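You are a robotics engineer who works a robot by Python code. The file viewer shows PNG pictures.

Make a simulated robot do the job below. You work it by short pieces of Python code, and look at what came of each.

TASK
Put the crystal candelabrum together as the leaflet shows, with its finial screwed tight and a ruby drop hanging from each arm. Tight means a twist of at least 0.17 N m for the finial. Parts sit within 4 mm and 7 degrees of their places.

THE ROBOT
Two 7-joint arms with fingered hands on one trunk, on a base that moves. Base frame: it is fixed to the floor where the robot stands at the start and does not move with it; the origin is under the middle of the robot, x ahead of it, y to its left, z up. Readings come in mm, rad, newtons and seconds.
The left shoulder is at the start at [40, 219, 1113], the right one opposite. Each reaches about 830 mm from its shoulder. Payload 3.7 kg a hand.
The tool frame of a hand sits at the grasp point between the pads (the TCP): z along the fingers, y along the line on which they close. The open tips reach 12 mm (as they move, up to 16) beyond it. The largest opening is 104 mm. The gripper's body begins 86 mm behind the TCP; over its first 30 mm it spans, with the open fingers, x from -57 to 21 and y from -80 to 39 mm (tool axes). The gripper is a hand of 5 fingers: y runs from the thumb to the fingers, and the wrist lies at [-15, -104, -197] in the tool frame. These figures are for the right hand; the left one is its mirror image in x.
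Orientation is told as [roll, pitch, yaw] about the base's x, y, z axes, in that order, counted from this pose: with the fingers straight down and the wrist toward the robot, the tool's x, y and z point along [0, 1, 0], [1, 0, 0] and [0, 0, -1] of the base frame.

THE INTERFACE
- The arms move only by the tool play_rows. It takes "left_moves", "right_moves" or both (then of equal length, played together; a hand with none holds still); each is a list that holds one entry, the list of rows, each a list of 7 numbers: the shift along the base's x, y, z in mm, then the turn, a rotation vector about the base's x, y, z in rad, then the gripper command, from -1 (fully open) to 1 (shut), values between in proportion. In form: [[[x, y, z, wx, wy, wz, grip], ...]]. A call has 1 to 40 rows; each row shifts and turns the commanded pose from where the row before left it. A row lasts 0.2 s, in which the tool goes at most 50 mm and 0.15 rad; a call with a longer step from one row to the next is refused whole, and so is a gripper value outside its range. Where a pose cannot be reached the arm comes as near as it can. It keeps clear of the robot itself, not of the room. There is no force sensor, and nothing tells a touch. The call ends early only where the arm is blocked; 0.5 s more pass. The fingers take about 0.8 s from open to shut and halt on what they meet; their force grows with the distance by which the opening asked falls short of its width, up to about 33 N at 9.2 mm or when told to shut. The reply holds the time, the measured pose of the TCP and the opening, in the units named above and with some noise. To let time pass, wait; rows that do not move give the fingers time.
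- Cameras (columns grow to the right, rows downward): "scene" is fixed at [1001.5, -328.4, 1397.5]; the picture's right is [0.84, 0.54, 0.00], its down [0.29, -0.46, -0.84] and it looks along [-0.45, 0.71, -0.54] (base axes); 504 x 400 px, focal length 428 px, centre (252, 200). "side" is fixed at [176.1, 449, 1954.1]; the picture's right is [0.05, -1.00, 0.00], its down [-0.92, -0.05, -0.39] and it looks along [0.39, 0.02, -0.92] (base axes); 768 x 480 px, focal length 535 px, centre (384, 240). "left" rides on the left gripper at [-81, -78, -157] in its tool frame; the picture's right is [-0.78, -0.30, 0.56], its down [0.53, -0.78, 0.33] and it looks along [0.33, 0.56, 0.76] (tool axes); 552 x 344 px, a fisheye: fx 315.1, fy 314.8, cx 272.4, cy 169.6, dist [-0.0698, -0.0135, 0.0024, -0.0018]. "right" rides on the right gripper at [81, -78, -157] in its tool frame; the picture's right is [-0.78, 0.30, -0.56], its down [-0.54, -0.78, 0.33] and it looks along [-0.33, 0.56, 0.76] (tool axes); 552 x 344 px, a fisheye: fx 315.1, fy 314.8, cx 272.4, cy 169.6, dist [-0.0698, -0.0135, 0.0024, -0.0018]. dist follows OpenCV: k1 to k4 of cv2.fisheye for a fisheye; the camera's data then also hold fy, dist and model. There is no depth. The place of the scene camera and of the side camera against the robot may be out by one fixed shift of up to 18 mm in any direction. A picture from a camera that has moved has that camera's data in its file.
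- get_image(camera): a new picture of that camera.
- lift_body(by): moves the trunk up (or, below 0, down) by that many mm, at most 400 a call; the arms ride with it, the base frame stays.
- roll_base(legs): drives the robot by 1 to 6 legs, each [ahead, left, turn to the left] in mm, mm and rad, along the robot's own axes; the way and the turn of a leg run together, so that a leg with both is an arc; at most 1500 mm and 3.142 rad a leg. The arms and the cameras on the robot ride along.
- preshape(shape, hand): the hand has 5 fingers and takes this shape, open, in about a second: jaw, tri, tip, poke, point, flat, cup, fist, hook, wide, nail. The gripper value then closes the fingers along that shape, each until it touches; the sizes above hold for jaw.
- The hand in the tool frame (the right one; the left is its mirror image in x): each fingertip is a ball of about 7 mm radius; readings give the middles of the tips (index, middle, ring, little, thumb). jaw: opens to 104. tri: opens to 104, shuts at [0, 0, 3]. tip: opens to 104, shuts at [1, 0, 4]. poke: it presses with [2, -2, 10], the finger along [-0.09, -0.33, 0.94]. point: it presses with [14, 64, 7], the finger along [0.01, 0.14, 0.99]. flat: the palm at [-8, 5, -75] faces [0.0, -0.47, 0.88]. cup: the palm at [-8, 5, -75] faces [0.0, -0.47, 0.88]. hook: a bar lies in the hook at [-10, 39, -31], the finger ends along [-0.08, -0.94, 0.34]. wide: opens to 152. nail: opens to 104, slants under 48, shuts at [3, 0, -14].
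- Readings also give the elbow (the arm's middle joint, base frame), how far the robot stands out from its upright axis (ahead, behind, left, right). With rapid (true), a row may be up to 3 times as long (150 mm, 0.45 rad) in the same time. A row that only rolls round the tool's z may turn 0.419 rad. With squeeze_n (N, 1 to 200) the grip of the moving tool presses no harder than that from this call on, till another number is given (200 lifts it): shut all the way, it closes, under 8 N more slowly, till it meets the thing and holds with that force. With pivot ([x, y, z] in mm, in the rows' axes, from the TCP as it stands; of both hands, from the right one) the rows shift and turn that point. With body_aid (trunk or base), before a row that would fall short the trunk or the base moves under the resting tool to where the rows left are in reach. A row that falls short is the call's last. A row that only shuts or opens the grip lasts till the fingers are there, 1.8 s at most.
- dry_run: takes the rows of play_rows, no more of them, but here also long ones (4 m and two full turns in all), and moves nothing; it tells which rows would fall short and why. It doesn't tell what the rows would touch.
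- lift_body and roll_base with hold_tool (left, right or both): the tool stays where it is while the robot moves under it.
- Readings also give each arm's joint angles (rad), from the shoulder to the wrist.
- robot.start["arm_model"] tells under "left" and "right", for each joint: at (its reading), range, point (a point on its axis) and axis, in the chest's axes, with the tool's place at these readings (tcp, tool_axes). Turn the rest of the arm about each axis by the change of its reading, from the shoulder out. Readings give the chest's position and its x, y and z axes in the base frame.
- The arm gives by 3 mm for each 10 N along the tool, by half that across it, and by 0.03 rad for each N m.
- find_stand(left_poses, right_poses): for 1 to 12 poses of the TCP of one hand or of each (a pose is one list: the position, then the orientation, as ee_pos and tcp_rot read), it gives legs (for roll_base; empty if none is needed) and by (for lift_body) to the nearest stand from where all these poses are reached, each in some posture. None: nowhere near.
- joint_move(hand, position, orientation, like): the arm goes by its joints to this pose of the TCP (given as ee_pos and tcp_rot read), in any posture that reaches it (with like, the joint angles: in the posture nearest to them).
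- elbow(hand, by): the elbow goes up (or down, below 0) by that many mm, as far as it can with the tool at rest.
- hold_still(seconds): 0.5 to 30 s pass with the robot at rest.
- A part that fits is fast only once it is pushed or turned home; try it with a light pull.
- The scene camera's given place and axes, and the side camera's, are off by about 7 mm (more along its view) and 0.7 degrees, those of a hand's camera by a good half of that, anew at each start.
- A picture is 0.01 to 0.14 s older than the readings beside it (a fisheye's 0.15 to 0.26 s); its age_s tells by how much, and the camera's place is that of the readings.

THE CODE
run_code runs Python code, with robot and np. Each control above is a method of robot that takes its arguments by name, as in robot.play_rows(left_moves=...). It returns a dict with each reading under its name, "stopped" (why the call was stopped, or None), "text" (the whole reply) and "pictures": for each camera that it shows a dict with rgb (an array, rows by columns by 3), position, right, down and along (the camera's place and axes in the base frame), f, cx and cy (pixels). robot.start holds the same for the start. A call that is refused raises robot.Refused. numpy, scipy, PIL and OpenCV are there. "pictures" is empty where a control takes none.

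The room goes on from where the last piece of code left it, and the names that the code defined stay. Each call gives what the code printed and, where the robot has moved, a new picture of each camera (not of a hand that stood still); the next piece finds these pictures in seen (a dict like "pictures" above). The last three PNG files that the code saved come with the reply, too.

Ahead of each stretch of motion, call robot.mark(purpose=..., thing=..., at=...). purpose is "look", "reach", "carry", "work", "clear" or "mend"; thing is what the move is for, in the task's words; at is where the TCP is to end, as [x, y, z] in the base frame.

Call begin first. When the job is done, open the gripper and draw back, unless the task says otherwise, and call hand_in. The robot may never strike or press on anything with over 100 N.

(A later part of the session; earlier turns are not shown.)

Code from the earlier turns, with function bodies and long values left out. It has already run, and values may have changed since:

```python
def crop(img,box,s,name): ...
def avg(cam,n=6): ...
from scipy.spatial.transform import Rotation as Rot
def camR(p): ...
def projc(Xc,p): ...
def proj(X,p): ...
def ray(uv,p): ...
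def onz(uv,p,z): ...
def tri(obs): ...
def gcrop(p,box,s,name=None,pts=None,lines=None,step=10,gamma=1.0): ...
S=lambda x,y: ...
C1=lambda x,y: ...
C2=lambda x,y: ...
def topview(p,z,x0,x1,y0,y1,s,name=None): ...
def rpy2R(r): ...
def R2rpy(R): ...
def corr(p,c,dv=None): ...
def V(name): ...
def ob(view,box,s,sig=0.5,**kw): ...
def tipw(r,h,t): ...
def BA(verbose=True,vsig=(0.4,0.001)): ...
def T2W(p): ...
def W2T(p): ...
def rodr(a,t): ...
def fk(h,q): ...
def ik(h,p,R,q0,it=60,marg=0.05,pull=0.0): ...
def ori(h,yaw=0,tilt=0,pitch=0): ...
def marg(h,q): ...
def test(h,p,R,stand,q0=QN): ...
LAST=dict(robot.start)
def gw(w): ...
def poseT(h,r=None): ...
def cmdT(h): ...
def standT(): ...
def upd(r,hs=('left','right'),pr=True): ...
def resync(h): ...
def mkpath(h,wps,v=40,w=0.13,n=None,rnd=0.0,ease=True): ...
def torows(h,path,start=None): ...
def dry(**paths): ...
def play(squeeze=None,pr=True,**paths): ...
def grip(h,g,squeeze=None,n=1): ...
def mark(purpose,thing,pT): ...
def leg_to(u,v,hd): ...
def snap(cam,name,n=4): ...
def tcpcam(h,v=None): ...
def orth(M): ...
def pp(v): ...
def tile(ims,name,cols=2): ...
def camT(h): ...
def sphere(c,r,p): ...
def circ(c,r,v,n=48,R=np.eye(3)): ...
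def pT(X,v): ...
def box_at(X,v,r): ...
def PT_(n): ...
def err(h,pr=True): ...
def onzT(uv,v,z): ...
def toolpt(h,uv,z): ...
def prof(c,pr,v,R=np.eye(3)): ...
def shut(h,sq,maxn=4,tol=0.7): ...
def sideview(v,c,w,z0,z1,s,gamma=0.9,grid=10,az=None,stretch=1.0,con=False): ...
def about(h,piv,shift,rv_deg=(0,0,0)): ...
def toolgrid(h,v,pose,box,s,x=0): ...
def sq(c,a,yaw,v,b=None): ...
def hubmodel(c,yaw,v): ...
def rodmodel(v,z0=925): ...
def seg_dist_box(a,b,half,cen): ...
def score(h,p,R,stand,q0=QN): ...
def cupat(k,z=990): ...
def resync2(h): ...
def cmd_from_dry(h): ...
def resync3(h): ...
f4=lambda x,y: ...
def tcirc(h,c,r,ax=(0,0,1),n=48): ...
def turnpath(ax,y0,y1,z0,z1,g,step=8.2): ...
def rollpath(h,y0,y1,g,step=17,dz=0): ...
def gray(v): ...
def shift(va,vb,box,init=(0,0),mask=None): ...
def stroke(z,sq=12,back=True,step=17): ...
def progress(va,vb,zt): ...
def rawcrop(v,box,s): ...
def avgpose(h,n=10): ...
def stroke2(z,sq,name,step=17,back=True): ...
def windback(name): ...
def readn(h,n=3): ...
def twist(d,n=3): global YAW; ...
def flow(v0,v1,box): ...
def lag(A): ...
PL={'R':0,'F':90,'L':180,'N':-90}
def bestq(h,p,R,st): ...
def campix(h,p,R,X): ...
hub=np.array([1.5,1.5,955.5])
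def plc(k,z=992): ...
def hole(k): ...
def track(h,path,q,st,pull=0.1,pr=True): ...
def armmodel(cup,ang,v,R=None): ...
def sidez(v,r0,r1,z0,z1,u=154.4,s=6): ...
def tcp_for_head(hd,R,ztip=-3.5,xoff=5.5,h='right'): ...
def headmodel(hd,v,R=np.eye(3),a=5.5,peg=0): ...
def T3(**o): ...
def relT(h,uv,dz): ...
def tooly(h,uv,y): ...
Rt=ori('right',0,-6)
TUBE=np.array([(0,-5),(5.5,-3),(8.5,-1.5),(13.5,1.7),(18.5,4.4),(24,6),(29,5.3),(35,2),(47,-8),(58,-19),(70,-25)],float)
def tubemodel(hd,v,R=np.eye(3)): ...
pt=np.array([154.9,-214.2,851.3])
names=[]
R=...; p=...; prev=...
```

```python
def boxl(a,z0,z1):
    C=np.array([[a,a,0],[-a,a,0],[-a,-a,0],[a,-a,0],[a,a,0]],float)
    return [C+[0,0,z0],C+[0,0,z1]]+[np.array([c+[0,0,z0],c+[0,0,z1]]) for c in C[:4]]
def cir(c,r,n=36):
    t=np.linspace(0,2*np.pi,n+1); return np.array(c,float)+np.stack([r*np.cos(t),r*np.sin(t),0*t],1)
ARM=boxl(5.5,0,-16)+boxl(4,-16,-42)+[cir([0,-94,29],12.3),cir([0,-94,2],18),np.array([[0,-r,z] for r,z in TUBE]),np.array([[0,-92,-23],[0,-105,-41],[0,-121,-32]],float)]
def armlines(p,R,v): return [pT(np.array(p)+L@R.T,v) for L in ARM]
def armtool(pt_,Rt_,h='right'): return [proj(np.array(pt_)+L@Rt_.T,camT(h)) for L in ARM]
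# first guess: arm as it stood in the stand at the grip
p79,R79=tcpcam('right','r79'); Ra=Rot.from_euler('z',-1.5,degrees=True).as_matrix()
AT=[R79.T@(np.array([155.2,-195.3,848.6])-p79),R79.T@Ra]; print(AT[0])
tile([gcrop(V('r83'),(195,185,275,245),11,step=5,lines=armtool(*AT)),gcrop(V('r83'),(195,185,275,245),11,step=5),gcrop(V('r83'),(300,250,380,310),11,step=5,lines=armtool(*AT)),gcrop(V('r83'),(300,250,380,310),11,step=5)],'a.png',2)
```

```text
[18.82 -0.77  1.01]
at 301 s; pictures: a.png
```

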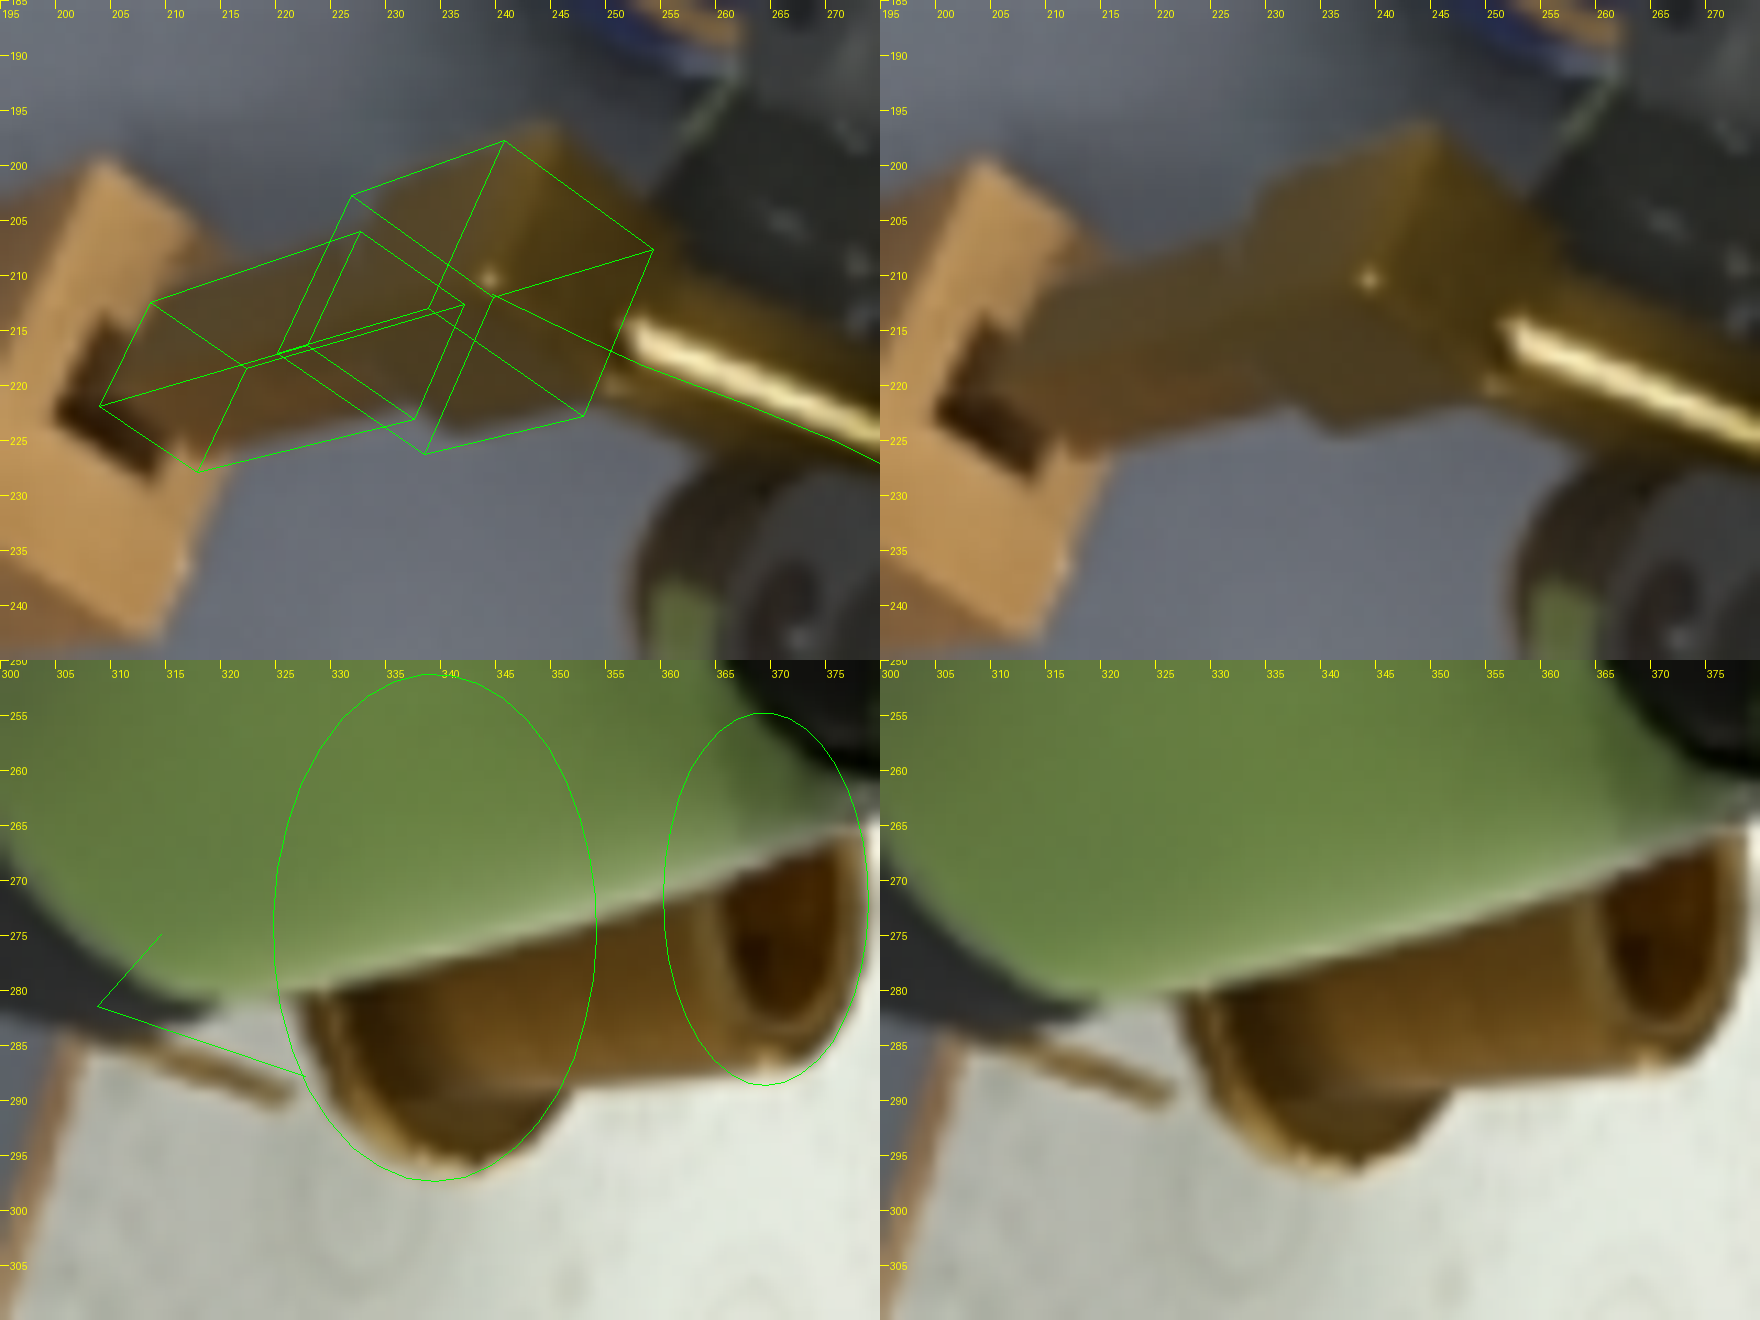

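```python
snap('side','d83'); snap('left','l83')
p83,R83=tcpcam('right','r83'); pa=p83+R83@AT[0]; Ra=R83@AT[1]
tile([gcrop(V('s83'),(325,245,380,325),10,step=5,lines=armlines(pa,Ra,'s83')),gcrop(V('s83'),(325,245,380,325),10,step=5),
      gcrop(V('s77'),(325,255,380,335),10,step=5,lines=armlines([155.2,-195.3,848.6],Rot.from_euler('zx',[1,1.4],degrees=True).as_matrix(),'s77'))],'a.png',3)
b=box_at(pa+[0,-50,-10],'l83',35); print(b)
tile([gcrop(V('l83'),b,11,step=5,lines=armlines(pa,Ra,'l83')),gcrop(V('l83'),b,11,step=5)],'c.png',2)
```

```text
(289, 54, 359, 124)
at 301 s; pictures: a.png, c.png
```

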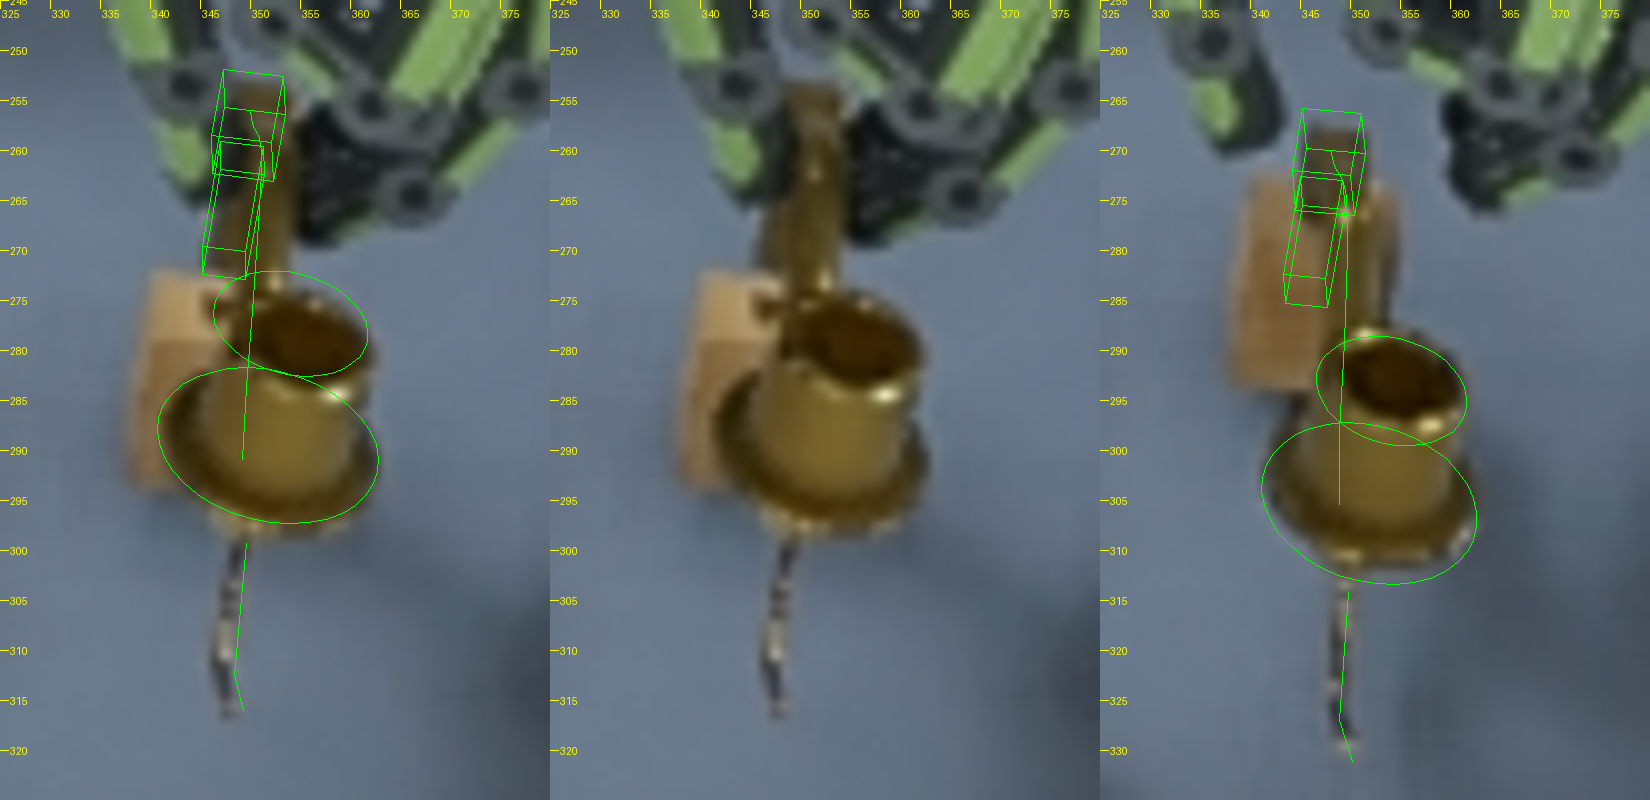

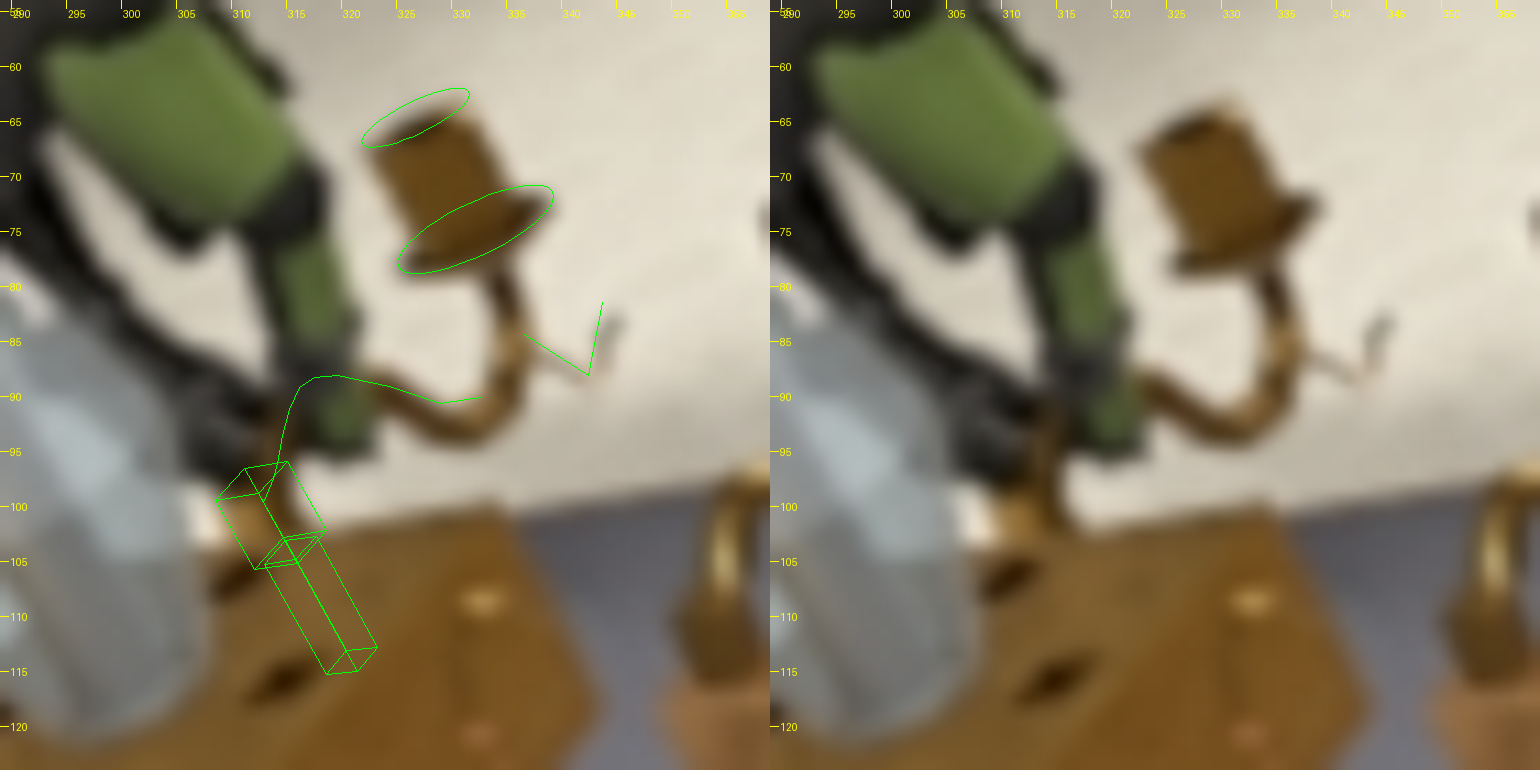

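```python
from scipy.optimize import least_squares
DIM=dict(a=5.3,hh=15,b=3.8,L=42.5,zc=32.5,zf=5.5,rc=94,zh=-28,rh=121)
def lm(D):
    a,hh,b,L=D['a'],D['hh'],D['b'],D['L']
    return dict(t_pp=[a,a,0],t_mp=[-a,a,0],t_mm=[-a,-a,0],t_pm=[a,-a,0],b_mm=[-a,-a,-hh],b_pp=[a,a,-hh],b_mp=[-a,a,-hh],p_mm=[-b,-b,-L],p_mp=[-b,b,-L],p_pp=[b,b,-L],cup=[0,-D['rc'],D['zc']],fl=[0,-D['rc'],D['zf']],hook=[0,-D['rh'],D['zh']])
def fitarm(obs,Rh_,ang0,sig=(1.2,1.2,2),fitdim=True,ytube=-0.4,h='right',pr=True):
    "obs: own-camera pixels; Rh_: hand orientation (table) for which ang0 (pitch about u, roll about v, yaw) is the arm's attitude"
    keys=list(DIM); sd=dict(a=.3,hh=1,b=.3,L=2,zc=2,zf=2,rc=1.5,zh=2,rh=2)
    def un(x):
        Rw=Rot.from_euler('xyz',x[3:6],degrees=True).as_matrix(); D={k:DIM[k]+(x[6+i] if fitdim else 0) for i,k in enumerate(keys)}
        return x[:3],Rh_.T@Rw,D
    def res(x):
        p,R,D=un(x); M=lm(D); r=[]
        for k,uv in obs.items(): r+=list((proj(p+R@np.array(M[k]),camT(h))-uv)/(1.0 if k in('cup','fl','hook') else 0.6))
        r+=list((x[3:6]-ang0)/np.array(sig)); r.append(((p+R@[0,-19,4])[1]-ytube)/0.6); r+=[x[6+i]/sd[k] for i,k in enumerate(keys)]
        return np.array(r)
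    s=least_squares(res,np.r_[18.8,-0.5,0,ang0,np.zeros(len(keys))]); p,R,D=un(s.x)
    if pr: print('head',p,'att',s.x[3:6],{k:round(float(v),1) for k,v in D.items()},'tip',p+R@[0,0,-D['L']],'tube',p+R@[0,-19,4],'cost',round(s.cost,1))
    return p,R,D,s.x[3:6]
ob83=dict(t_pp=(245,195.5),t_mp=(238.2,211.2),t_mm=(250.7,221.6),t_pm=(257.5,206),b_mm=(236.3,224.9),b_pp=(229.5,201.7),p_mm=(213,227.1),p_mp=(204.3,220.7),p_pp=(209,211.6),cup=(370.3,271),fl=(340.5,274.5),hook=(325,289.6))
pA,RA,D_,att=fitarm(ob83,cmdT('right')[1],np.array([4.4,3.3,-1.5]))
DIM.update(D_)
def mkARM(D): return boxl(D['a'],0,-D['hh'])+boxl(D['b'],-D['hh'],-D['L'])+[cir([0,-D['rc'],D['zc']],12),cir([0,-D['rc'],D['zf']],17.5),np.array([[0,-92,-22],[0,-105,-38],[0,-D['rh'],D['zh']]],float)]
ARM=mkARM(DIM); AT=[pA,RA]
tile([gcrop(V('r83'),(195,185,275,245),11,step=5,lines=armtool(*AT)),gcrop(V('r83'),(300,250,380,310),11,step=5,lines=armtool(*AT))],'a.png',2)
def handfor(k,tipz,AT,dr=(0,0),att=(0,0,0)):
    "hand pose that puts the peg's tip over hole k at height tipz above the hub, the arm level"
    Rw=Rot.from_euler('z',PL[k],degrees=True).as_matrix()@Rot.from_euler('xyz',att,degrees=True).as_matrix(); Rh_=Rw@AT[1].T
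    tip=hole(k)+[dr[0],dr[1],tipz]; return tip-Rh_@(AT[0]+AT[1]@[0,0,-DIM['L']]),Rh_
pF,RF=handfor('F',7,AT,(2.5,0)); print(pF,np.degrees(Rot.from_matrix(RF@ori('right',90).T).as_rotvec()))
p,R=cmdT('right')
pathF=mkpath('right',[(p+[-3,8,45],R,1),([120,-120,1010],ori('right',40,-8),1),(pF+[22,-6,22],RF,1),(pF,RF,1)],v=24,w=0.09,rnd=1.0)
print(len(pathF),dry(right=pathF+[(handfor('F',-27,AT)[0],RF,1)]))
```

```text
head [17.92  0.35 -1.12] att [ 3.6   3.16 -2.22] {'a': 5.5, 'hh': 15.0, 'b': 3.9, 'L': 40.4, 'zc': 31.5, 'zf': 5.4, 'rc': 93.5, 'zh': -28.2, 'rh': 120.9} tip [24.73 -1.77 38.61] tube [-1.47 -0.24 -1.89] cost 4.0
[  45.86    1.8  1004.77] [ 3.21 -9.66  2.16]
24 every row is in reach
right fingertips at the last pose, as now bent (base frame): [[648.0, 433.0, 966.0], [664.0, 439.0, 970.0], [675.0, 427.0, 1039.0], [685.0, 431.0, 1047.0], [663.0, 420.0, 969.0]]
at 301 s; pictures: scene, side, a.png
```

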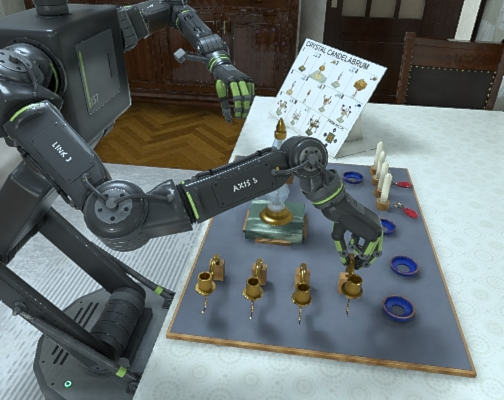

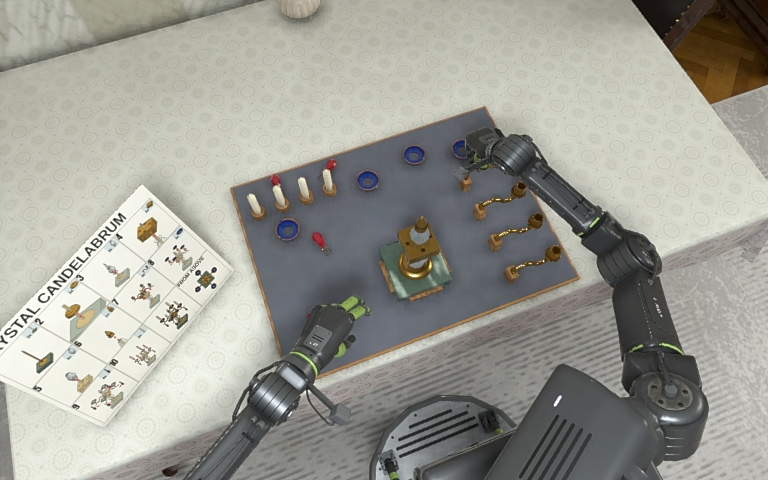

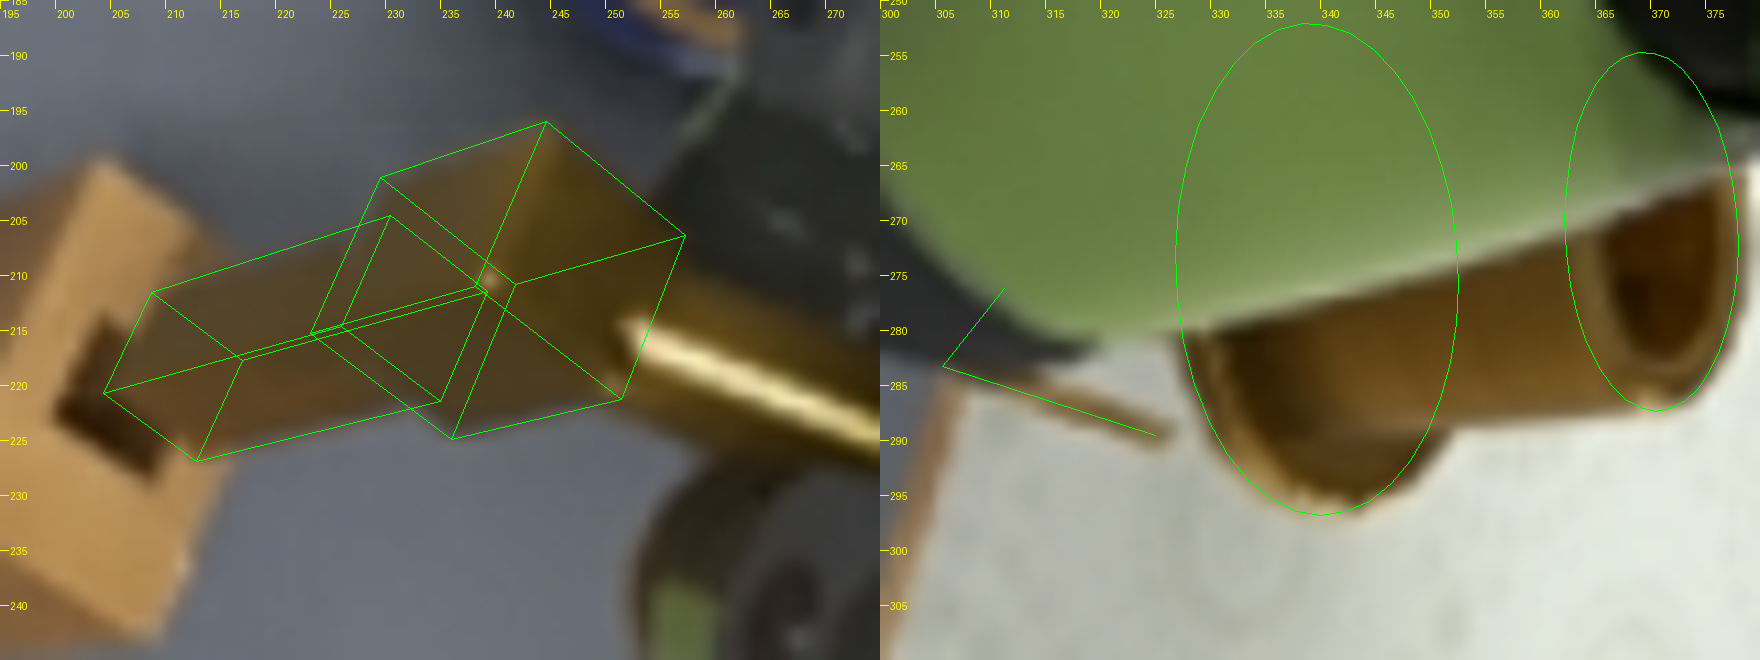

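```python
mark('carry','arm',handfor('F',-25,AT)[0])
play(right=pathF); print(LAST['right_fingertips'][0],LAST['right_fingertips'][1],LAST['right_fingertips'][4]); err('right')
def look(n):
    for c,k in (('right','r'),('left','l'),('scene','s'),('side','d')): snap(c,k+str(n))
look(84); print(flow('r83','r84',(330,278,380,297)),flow('r83','r84',(236,200,275,228)))
def armworld(n,h='right'):
    p,R=tcpcam(h,h[0]+str(n)); return p+R@AT[0],R@AT[1]
def show_ins(n,k,name='a.png',views=(('r',40,10),('l',40,10),('s',25,16))):
    pa,Ra=armworld(n); ims=[];ims2=[]
    for c,r,s in views:
        v=c+str(n); b=box_at(hole(k)+[0,0,8],v,r)
        ims.append(gcrop(V(v),b,s*0.75,step=5,lines=armlines(pa,Ra,v)[:12]+hubmodel(hub,0,v)[:7:2]+hubmodel(hub,0,v)[3:7],gamma=0.8)); ims2.append(gcrop(V(v),b,s*0.75,step=5,gamma=0.8))
    tile(ims+ims2,name,len(views))
show_ins(84,'F')
```

```text
t=305.6 right T [  47.45    2.03 1005.1 ] d [1.6  0.23 0.33] drot [-0.22  0.26 -0.29] w 5.4 q [ 1.18  0.35 -0.78  1.41  1.44 -1.5  -0.81] elb [-169. -277. 1054.] chest 1160.5
[8.2, 9.0, 4.1] [-9.4, 8.3, 2.8] [0.0, -8.8, 2.0]
right cam-based TCP [  47.65    0.33 1005.61] err [ 1.79 -1.47  0.84] [-0.3   0.18 -0.17]
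(array([-1.04,  0.14], dtype=float32), 0.97) (array([-1.86,  1.79], dtype=float32), 0.561)
at 306 s; pictures: scene, right, side, a.png
```

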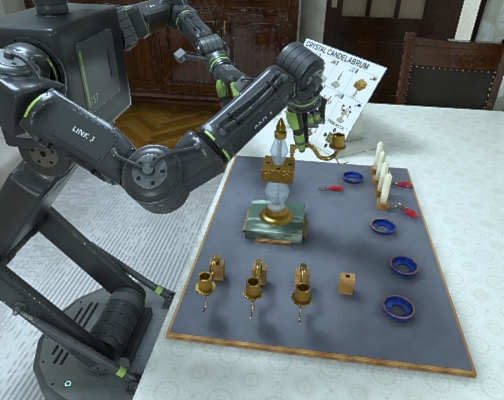

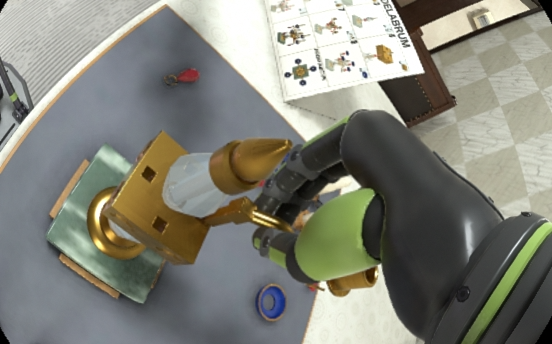

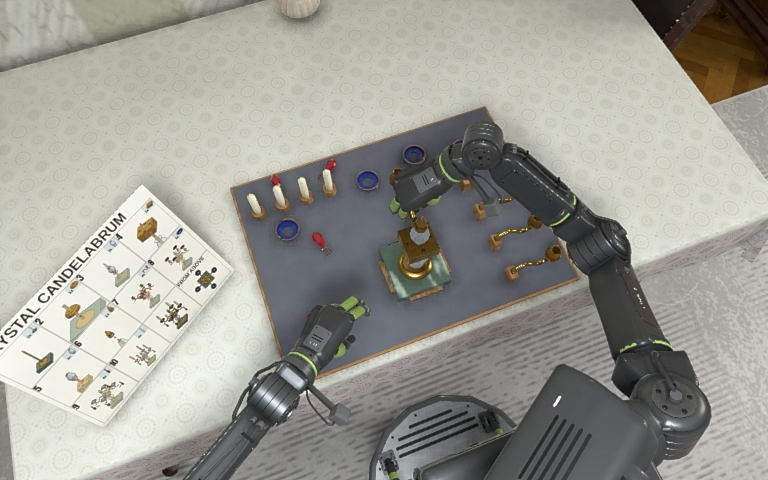

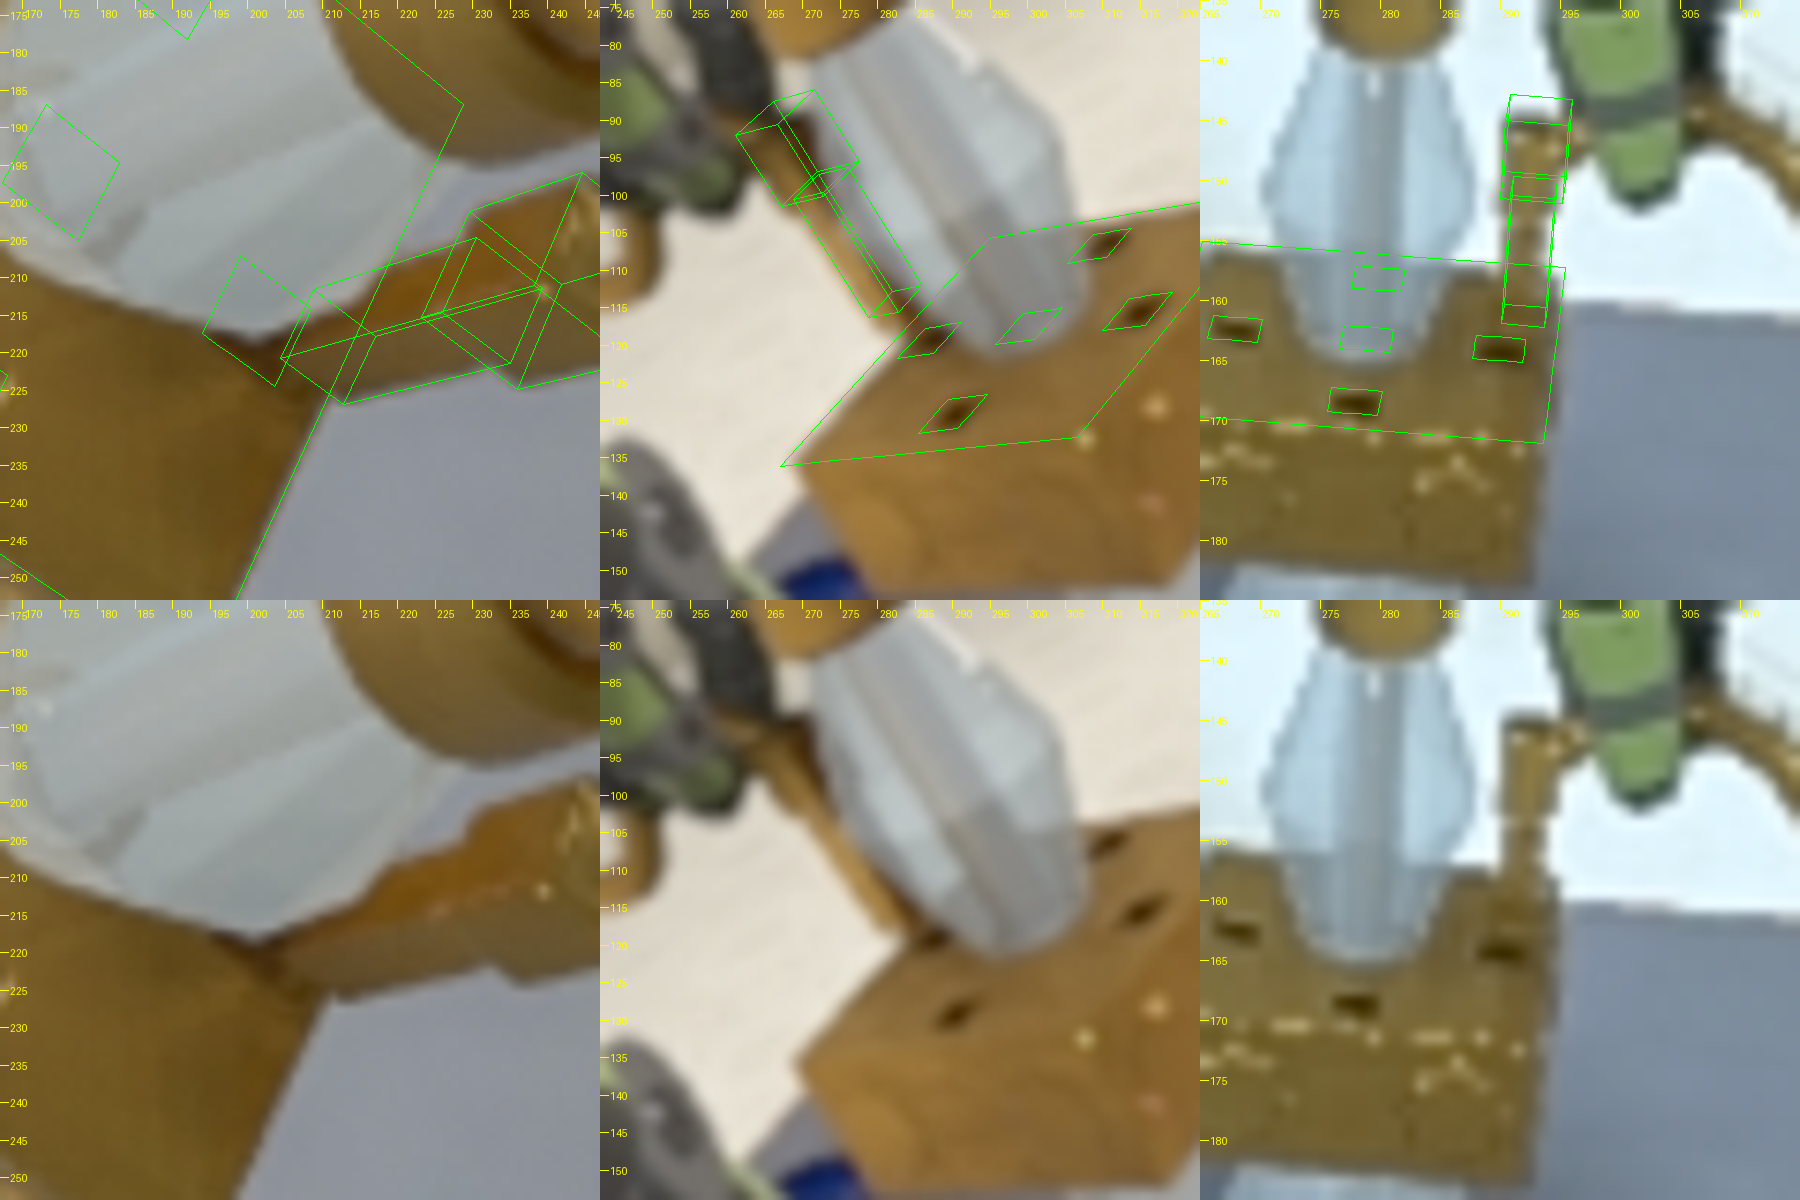

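```python
def ccrop(v,box,s,lines=None,lo=1,hi=99,step=5,ch=None):
    p=dict(V(v)); a=np.asarray(p['rgb'],float); sub=a[box[1]:box[3],box[0]:box[2]]
    if ch is not None: a=np.repeat(a[...,ch:ch+1],3,2); sub=a[box[1]:box[3],box[0]:box[2]]
    l,h=np.percentile(sub,[lo,hi]); p['rgb']=np.clip((a-l)/(h-l),0,1)*255
    return gcrop(p,box,s,step=step,lines=lines)
pa,Ra=armworld(84)
tile([gcrop(V('r84'),(100,120,230,275),6,lines=hubmodel(hub,0,'r84'),gamma=0.7),ccrop('r84',(185,200,225,240),22,lo=1,hi=70,ch=0)],'a.png',2)
tile([ccrop('s84',(283,141,301,169),30,lo=1,hi=70,ch=0),ccrop('l84',(258,86,296,126),21,lo=1,hi=85,ch=0)],'b.png',2)
tile([gcrop(V('s84'),(280,120,360,175),10,lines=armlines(pa,Ra,'s84')),gcrop(V('l84'),(200,60,300,130),8,lines=armlines(pa,Ra,'l84'))],'c.png',2)
```

```text
at 306 s; pictures: a.png, b.png, c.png
```

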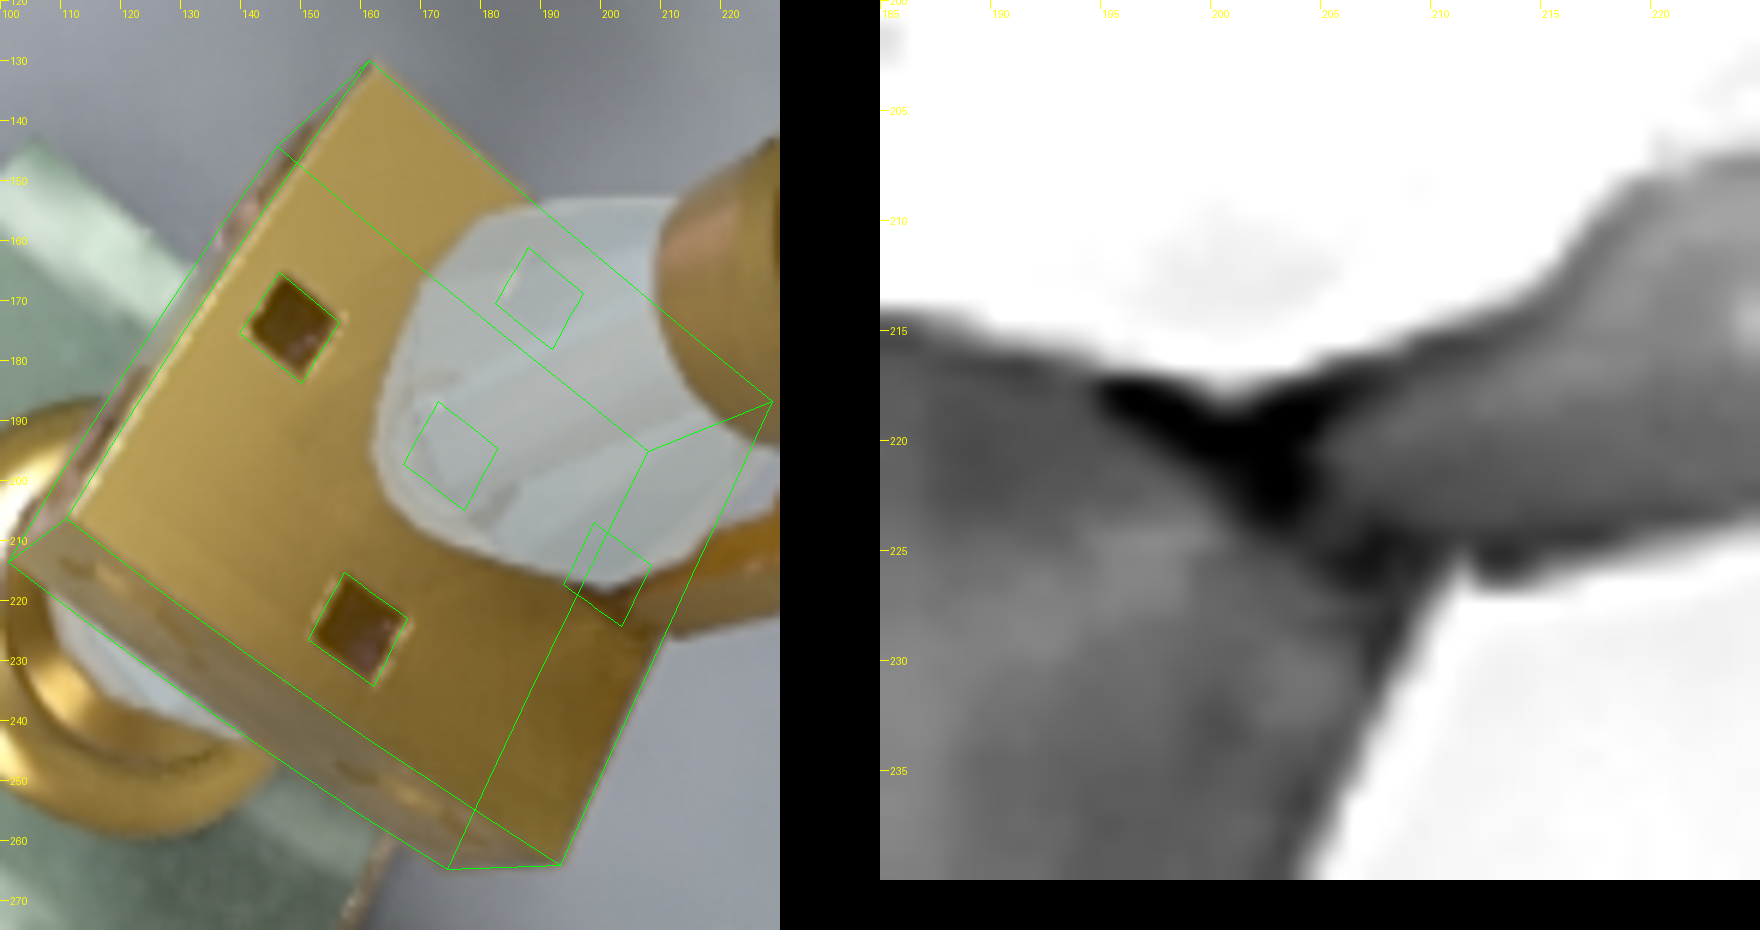

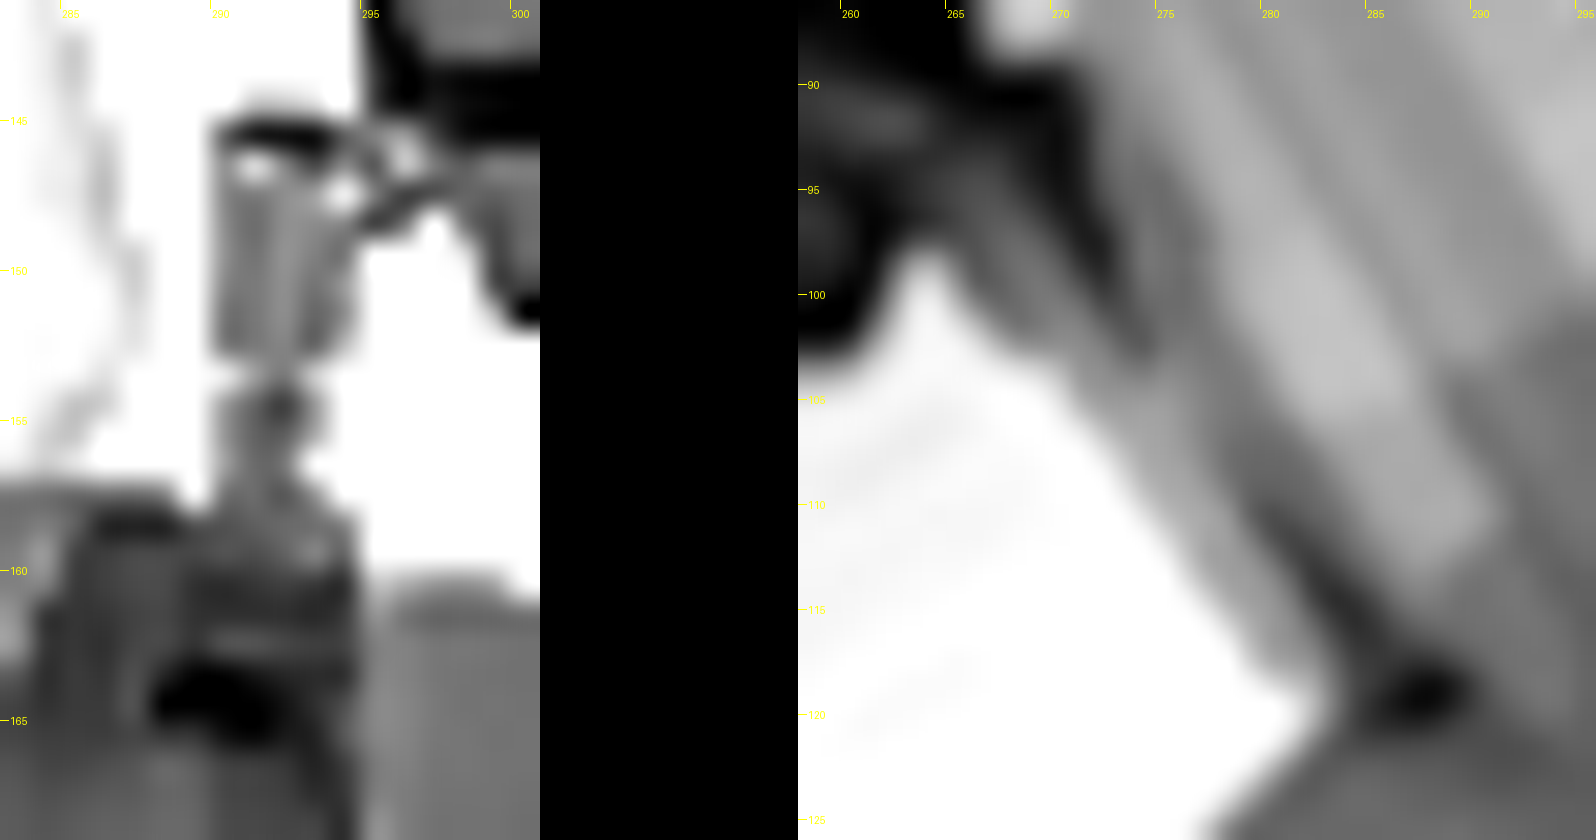

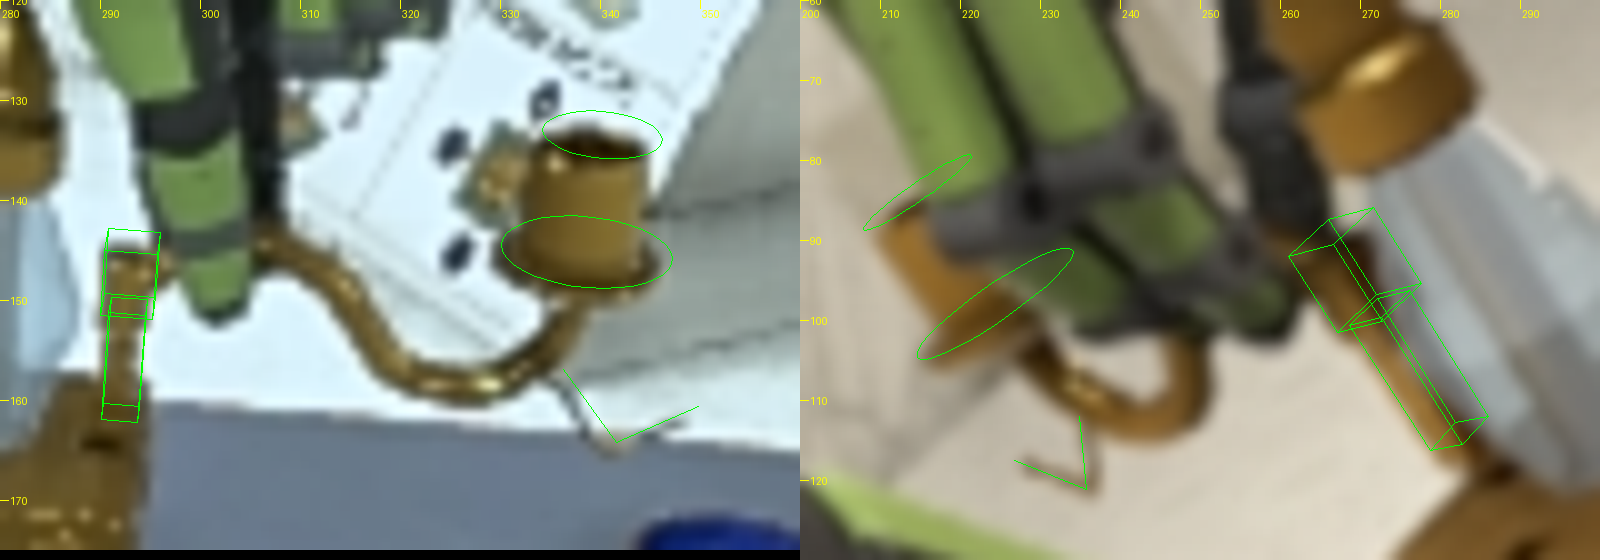

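```python
p,R=cmdT('right'); play(right=mkpath('right',[(p+[-4.0,0.4,-3.3],R,1)],n=3)); err('right')
AT[0]=AT[0]+R.T@np.array([0.38,0.36,-0.85])*2.75
look(85); pa,Ra=armworld(85); print('tip-hole by model',pa+Ra@[0,0,-DIM['L']]-hole('F'))
show_ins(85,'F')
tile([gcrop(V('r85'),(130,150,230,250),8,lines=hubmodel(hub,0,'r85')[2:7]+armlines(pa,Ra,'r85')[7:12],gamma=0.7),ccrop('r85',(185,200,225,240),20,lo=1,hi=70,ch=0)],'b.png',2)
tile([ccrop('s85',(283,141,301,169),30,lo=1,hi=70,ch=0),ccrop('l85',(258,86,296,126),21,lo=1,hi=85,ch=0)],'c.png',2)
```

```text
t=306.6 right T [  44.21    2.64 1001.6 ] d [2.35 0.43 0.13] drot [-0.22  0.26 -0.29] w 5.4 q [ 1.17  0.36 -0.78  1.42  1.44 -1.5  -0.8 ] elb [-171. -281. 1052.] chest 1160.5
right cam-based TCP [  42.34    1.98 1001.74] err [ 0.48 -0.22  0.27] [-0.21  0.24 -0.22]
tip-hole by model [-0.15  1.06  1.7 ]
at 307 s; pictures: scene, side, a.png, b.png, c.png
```

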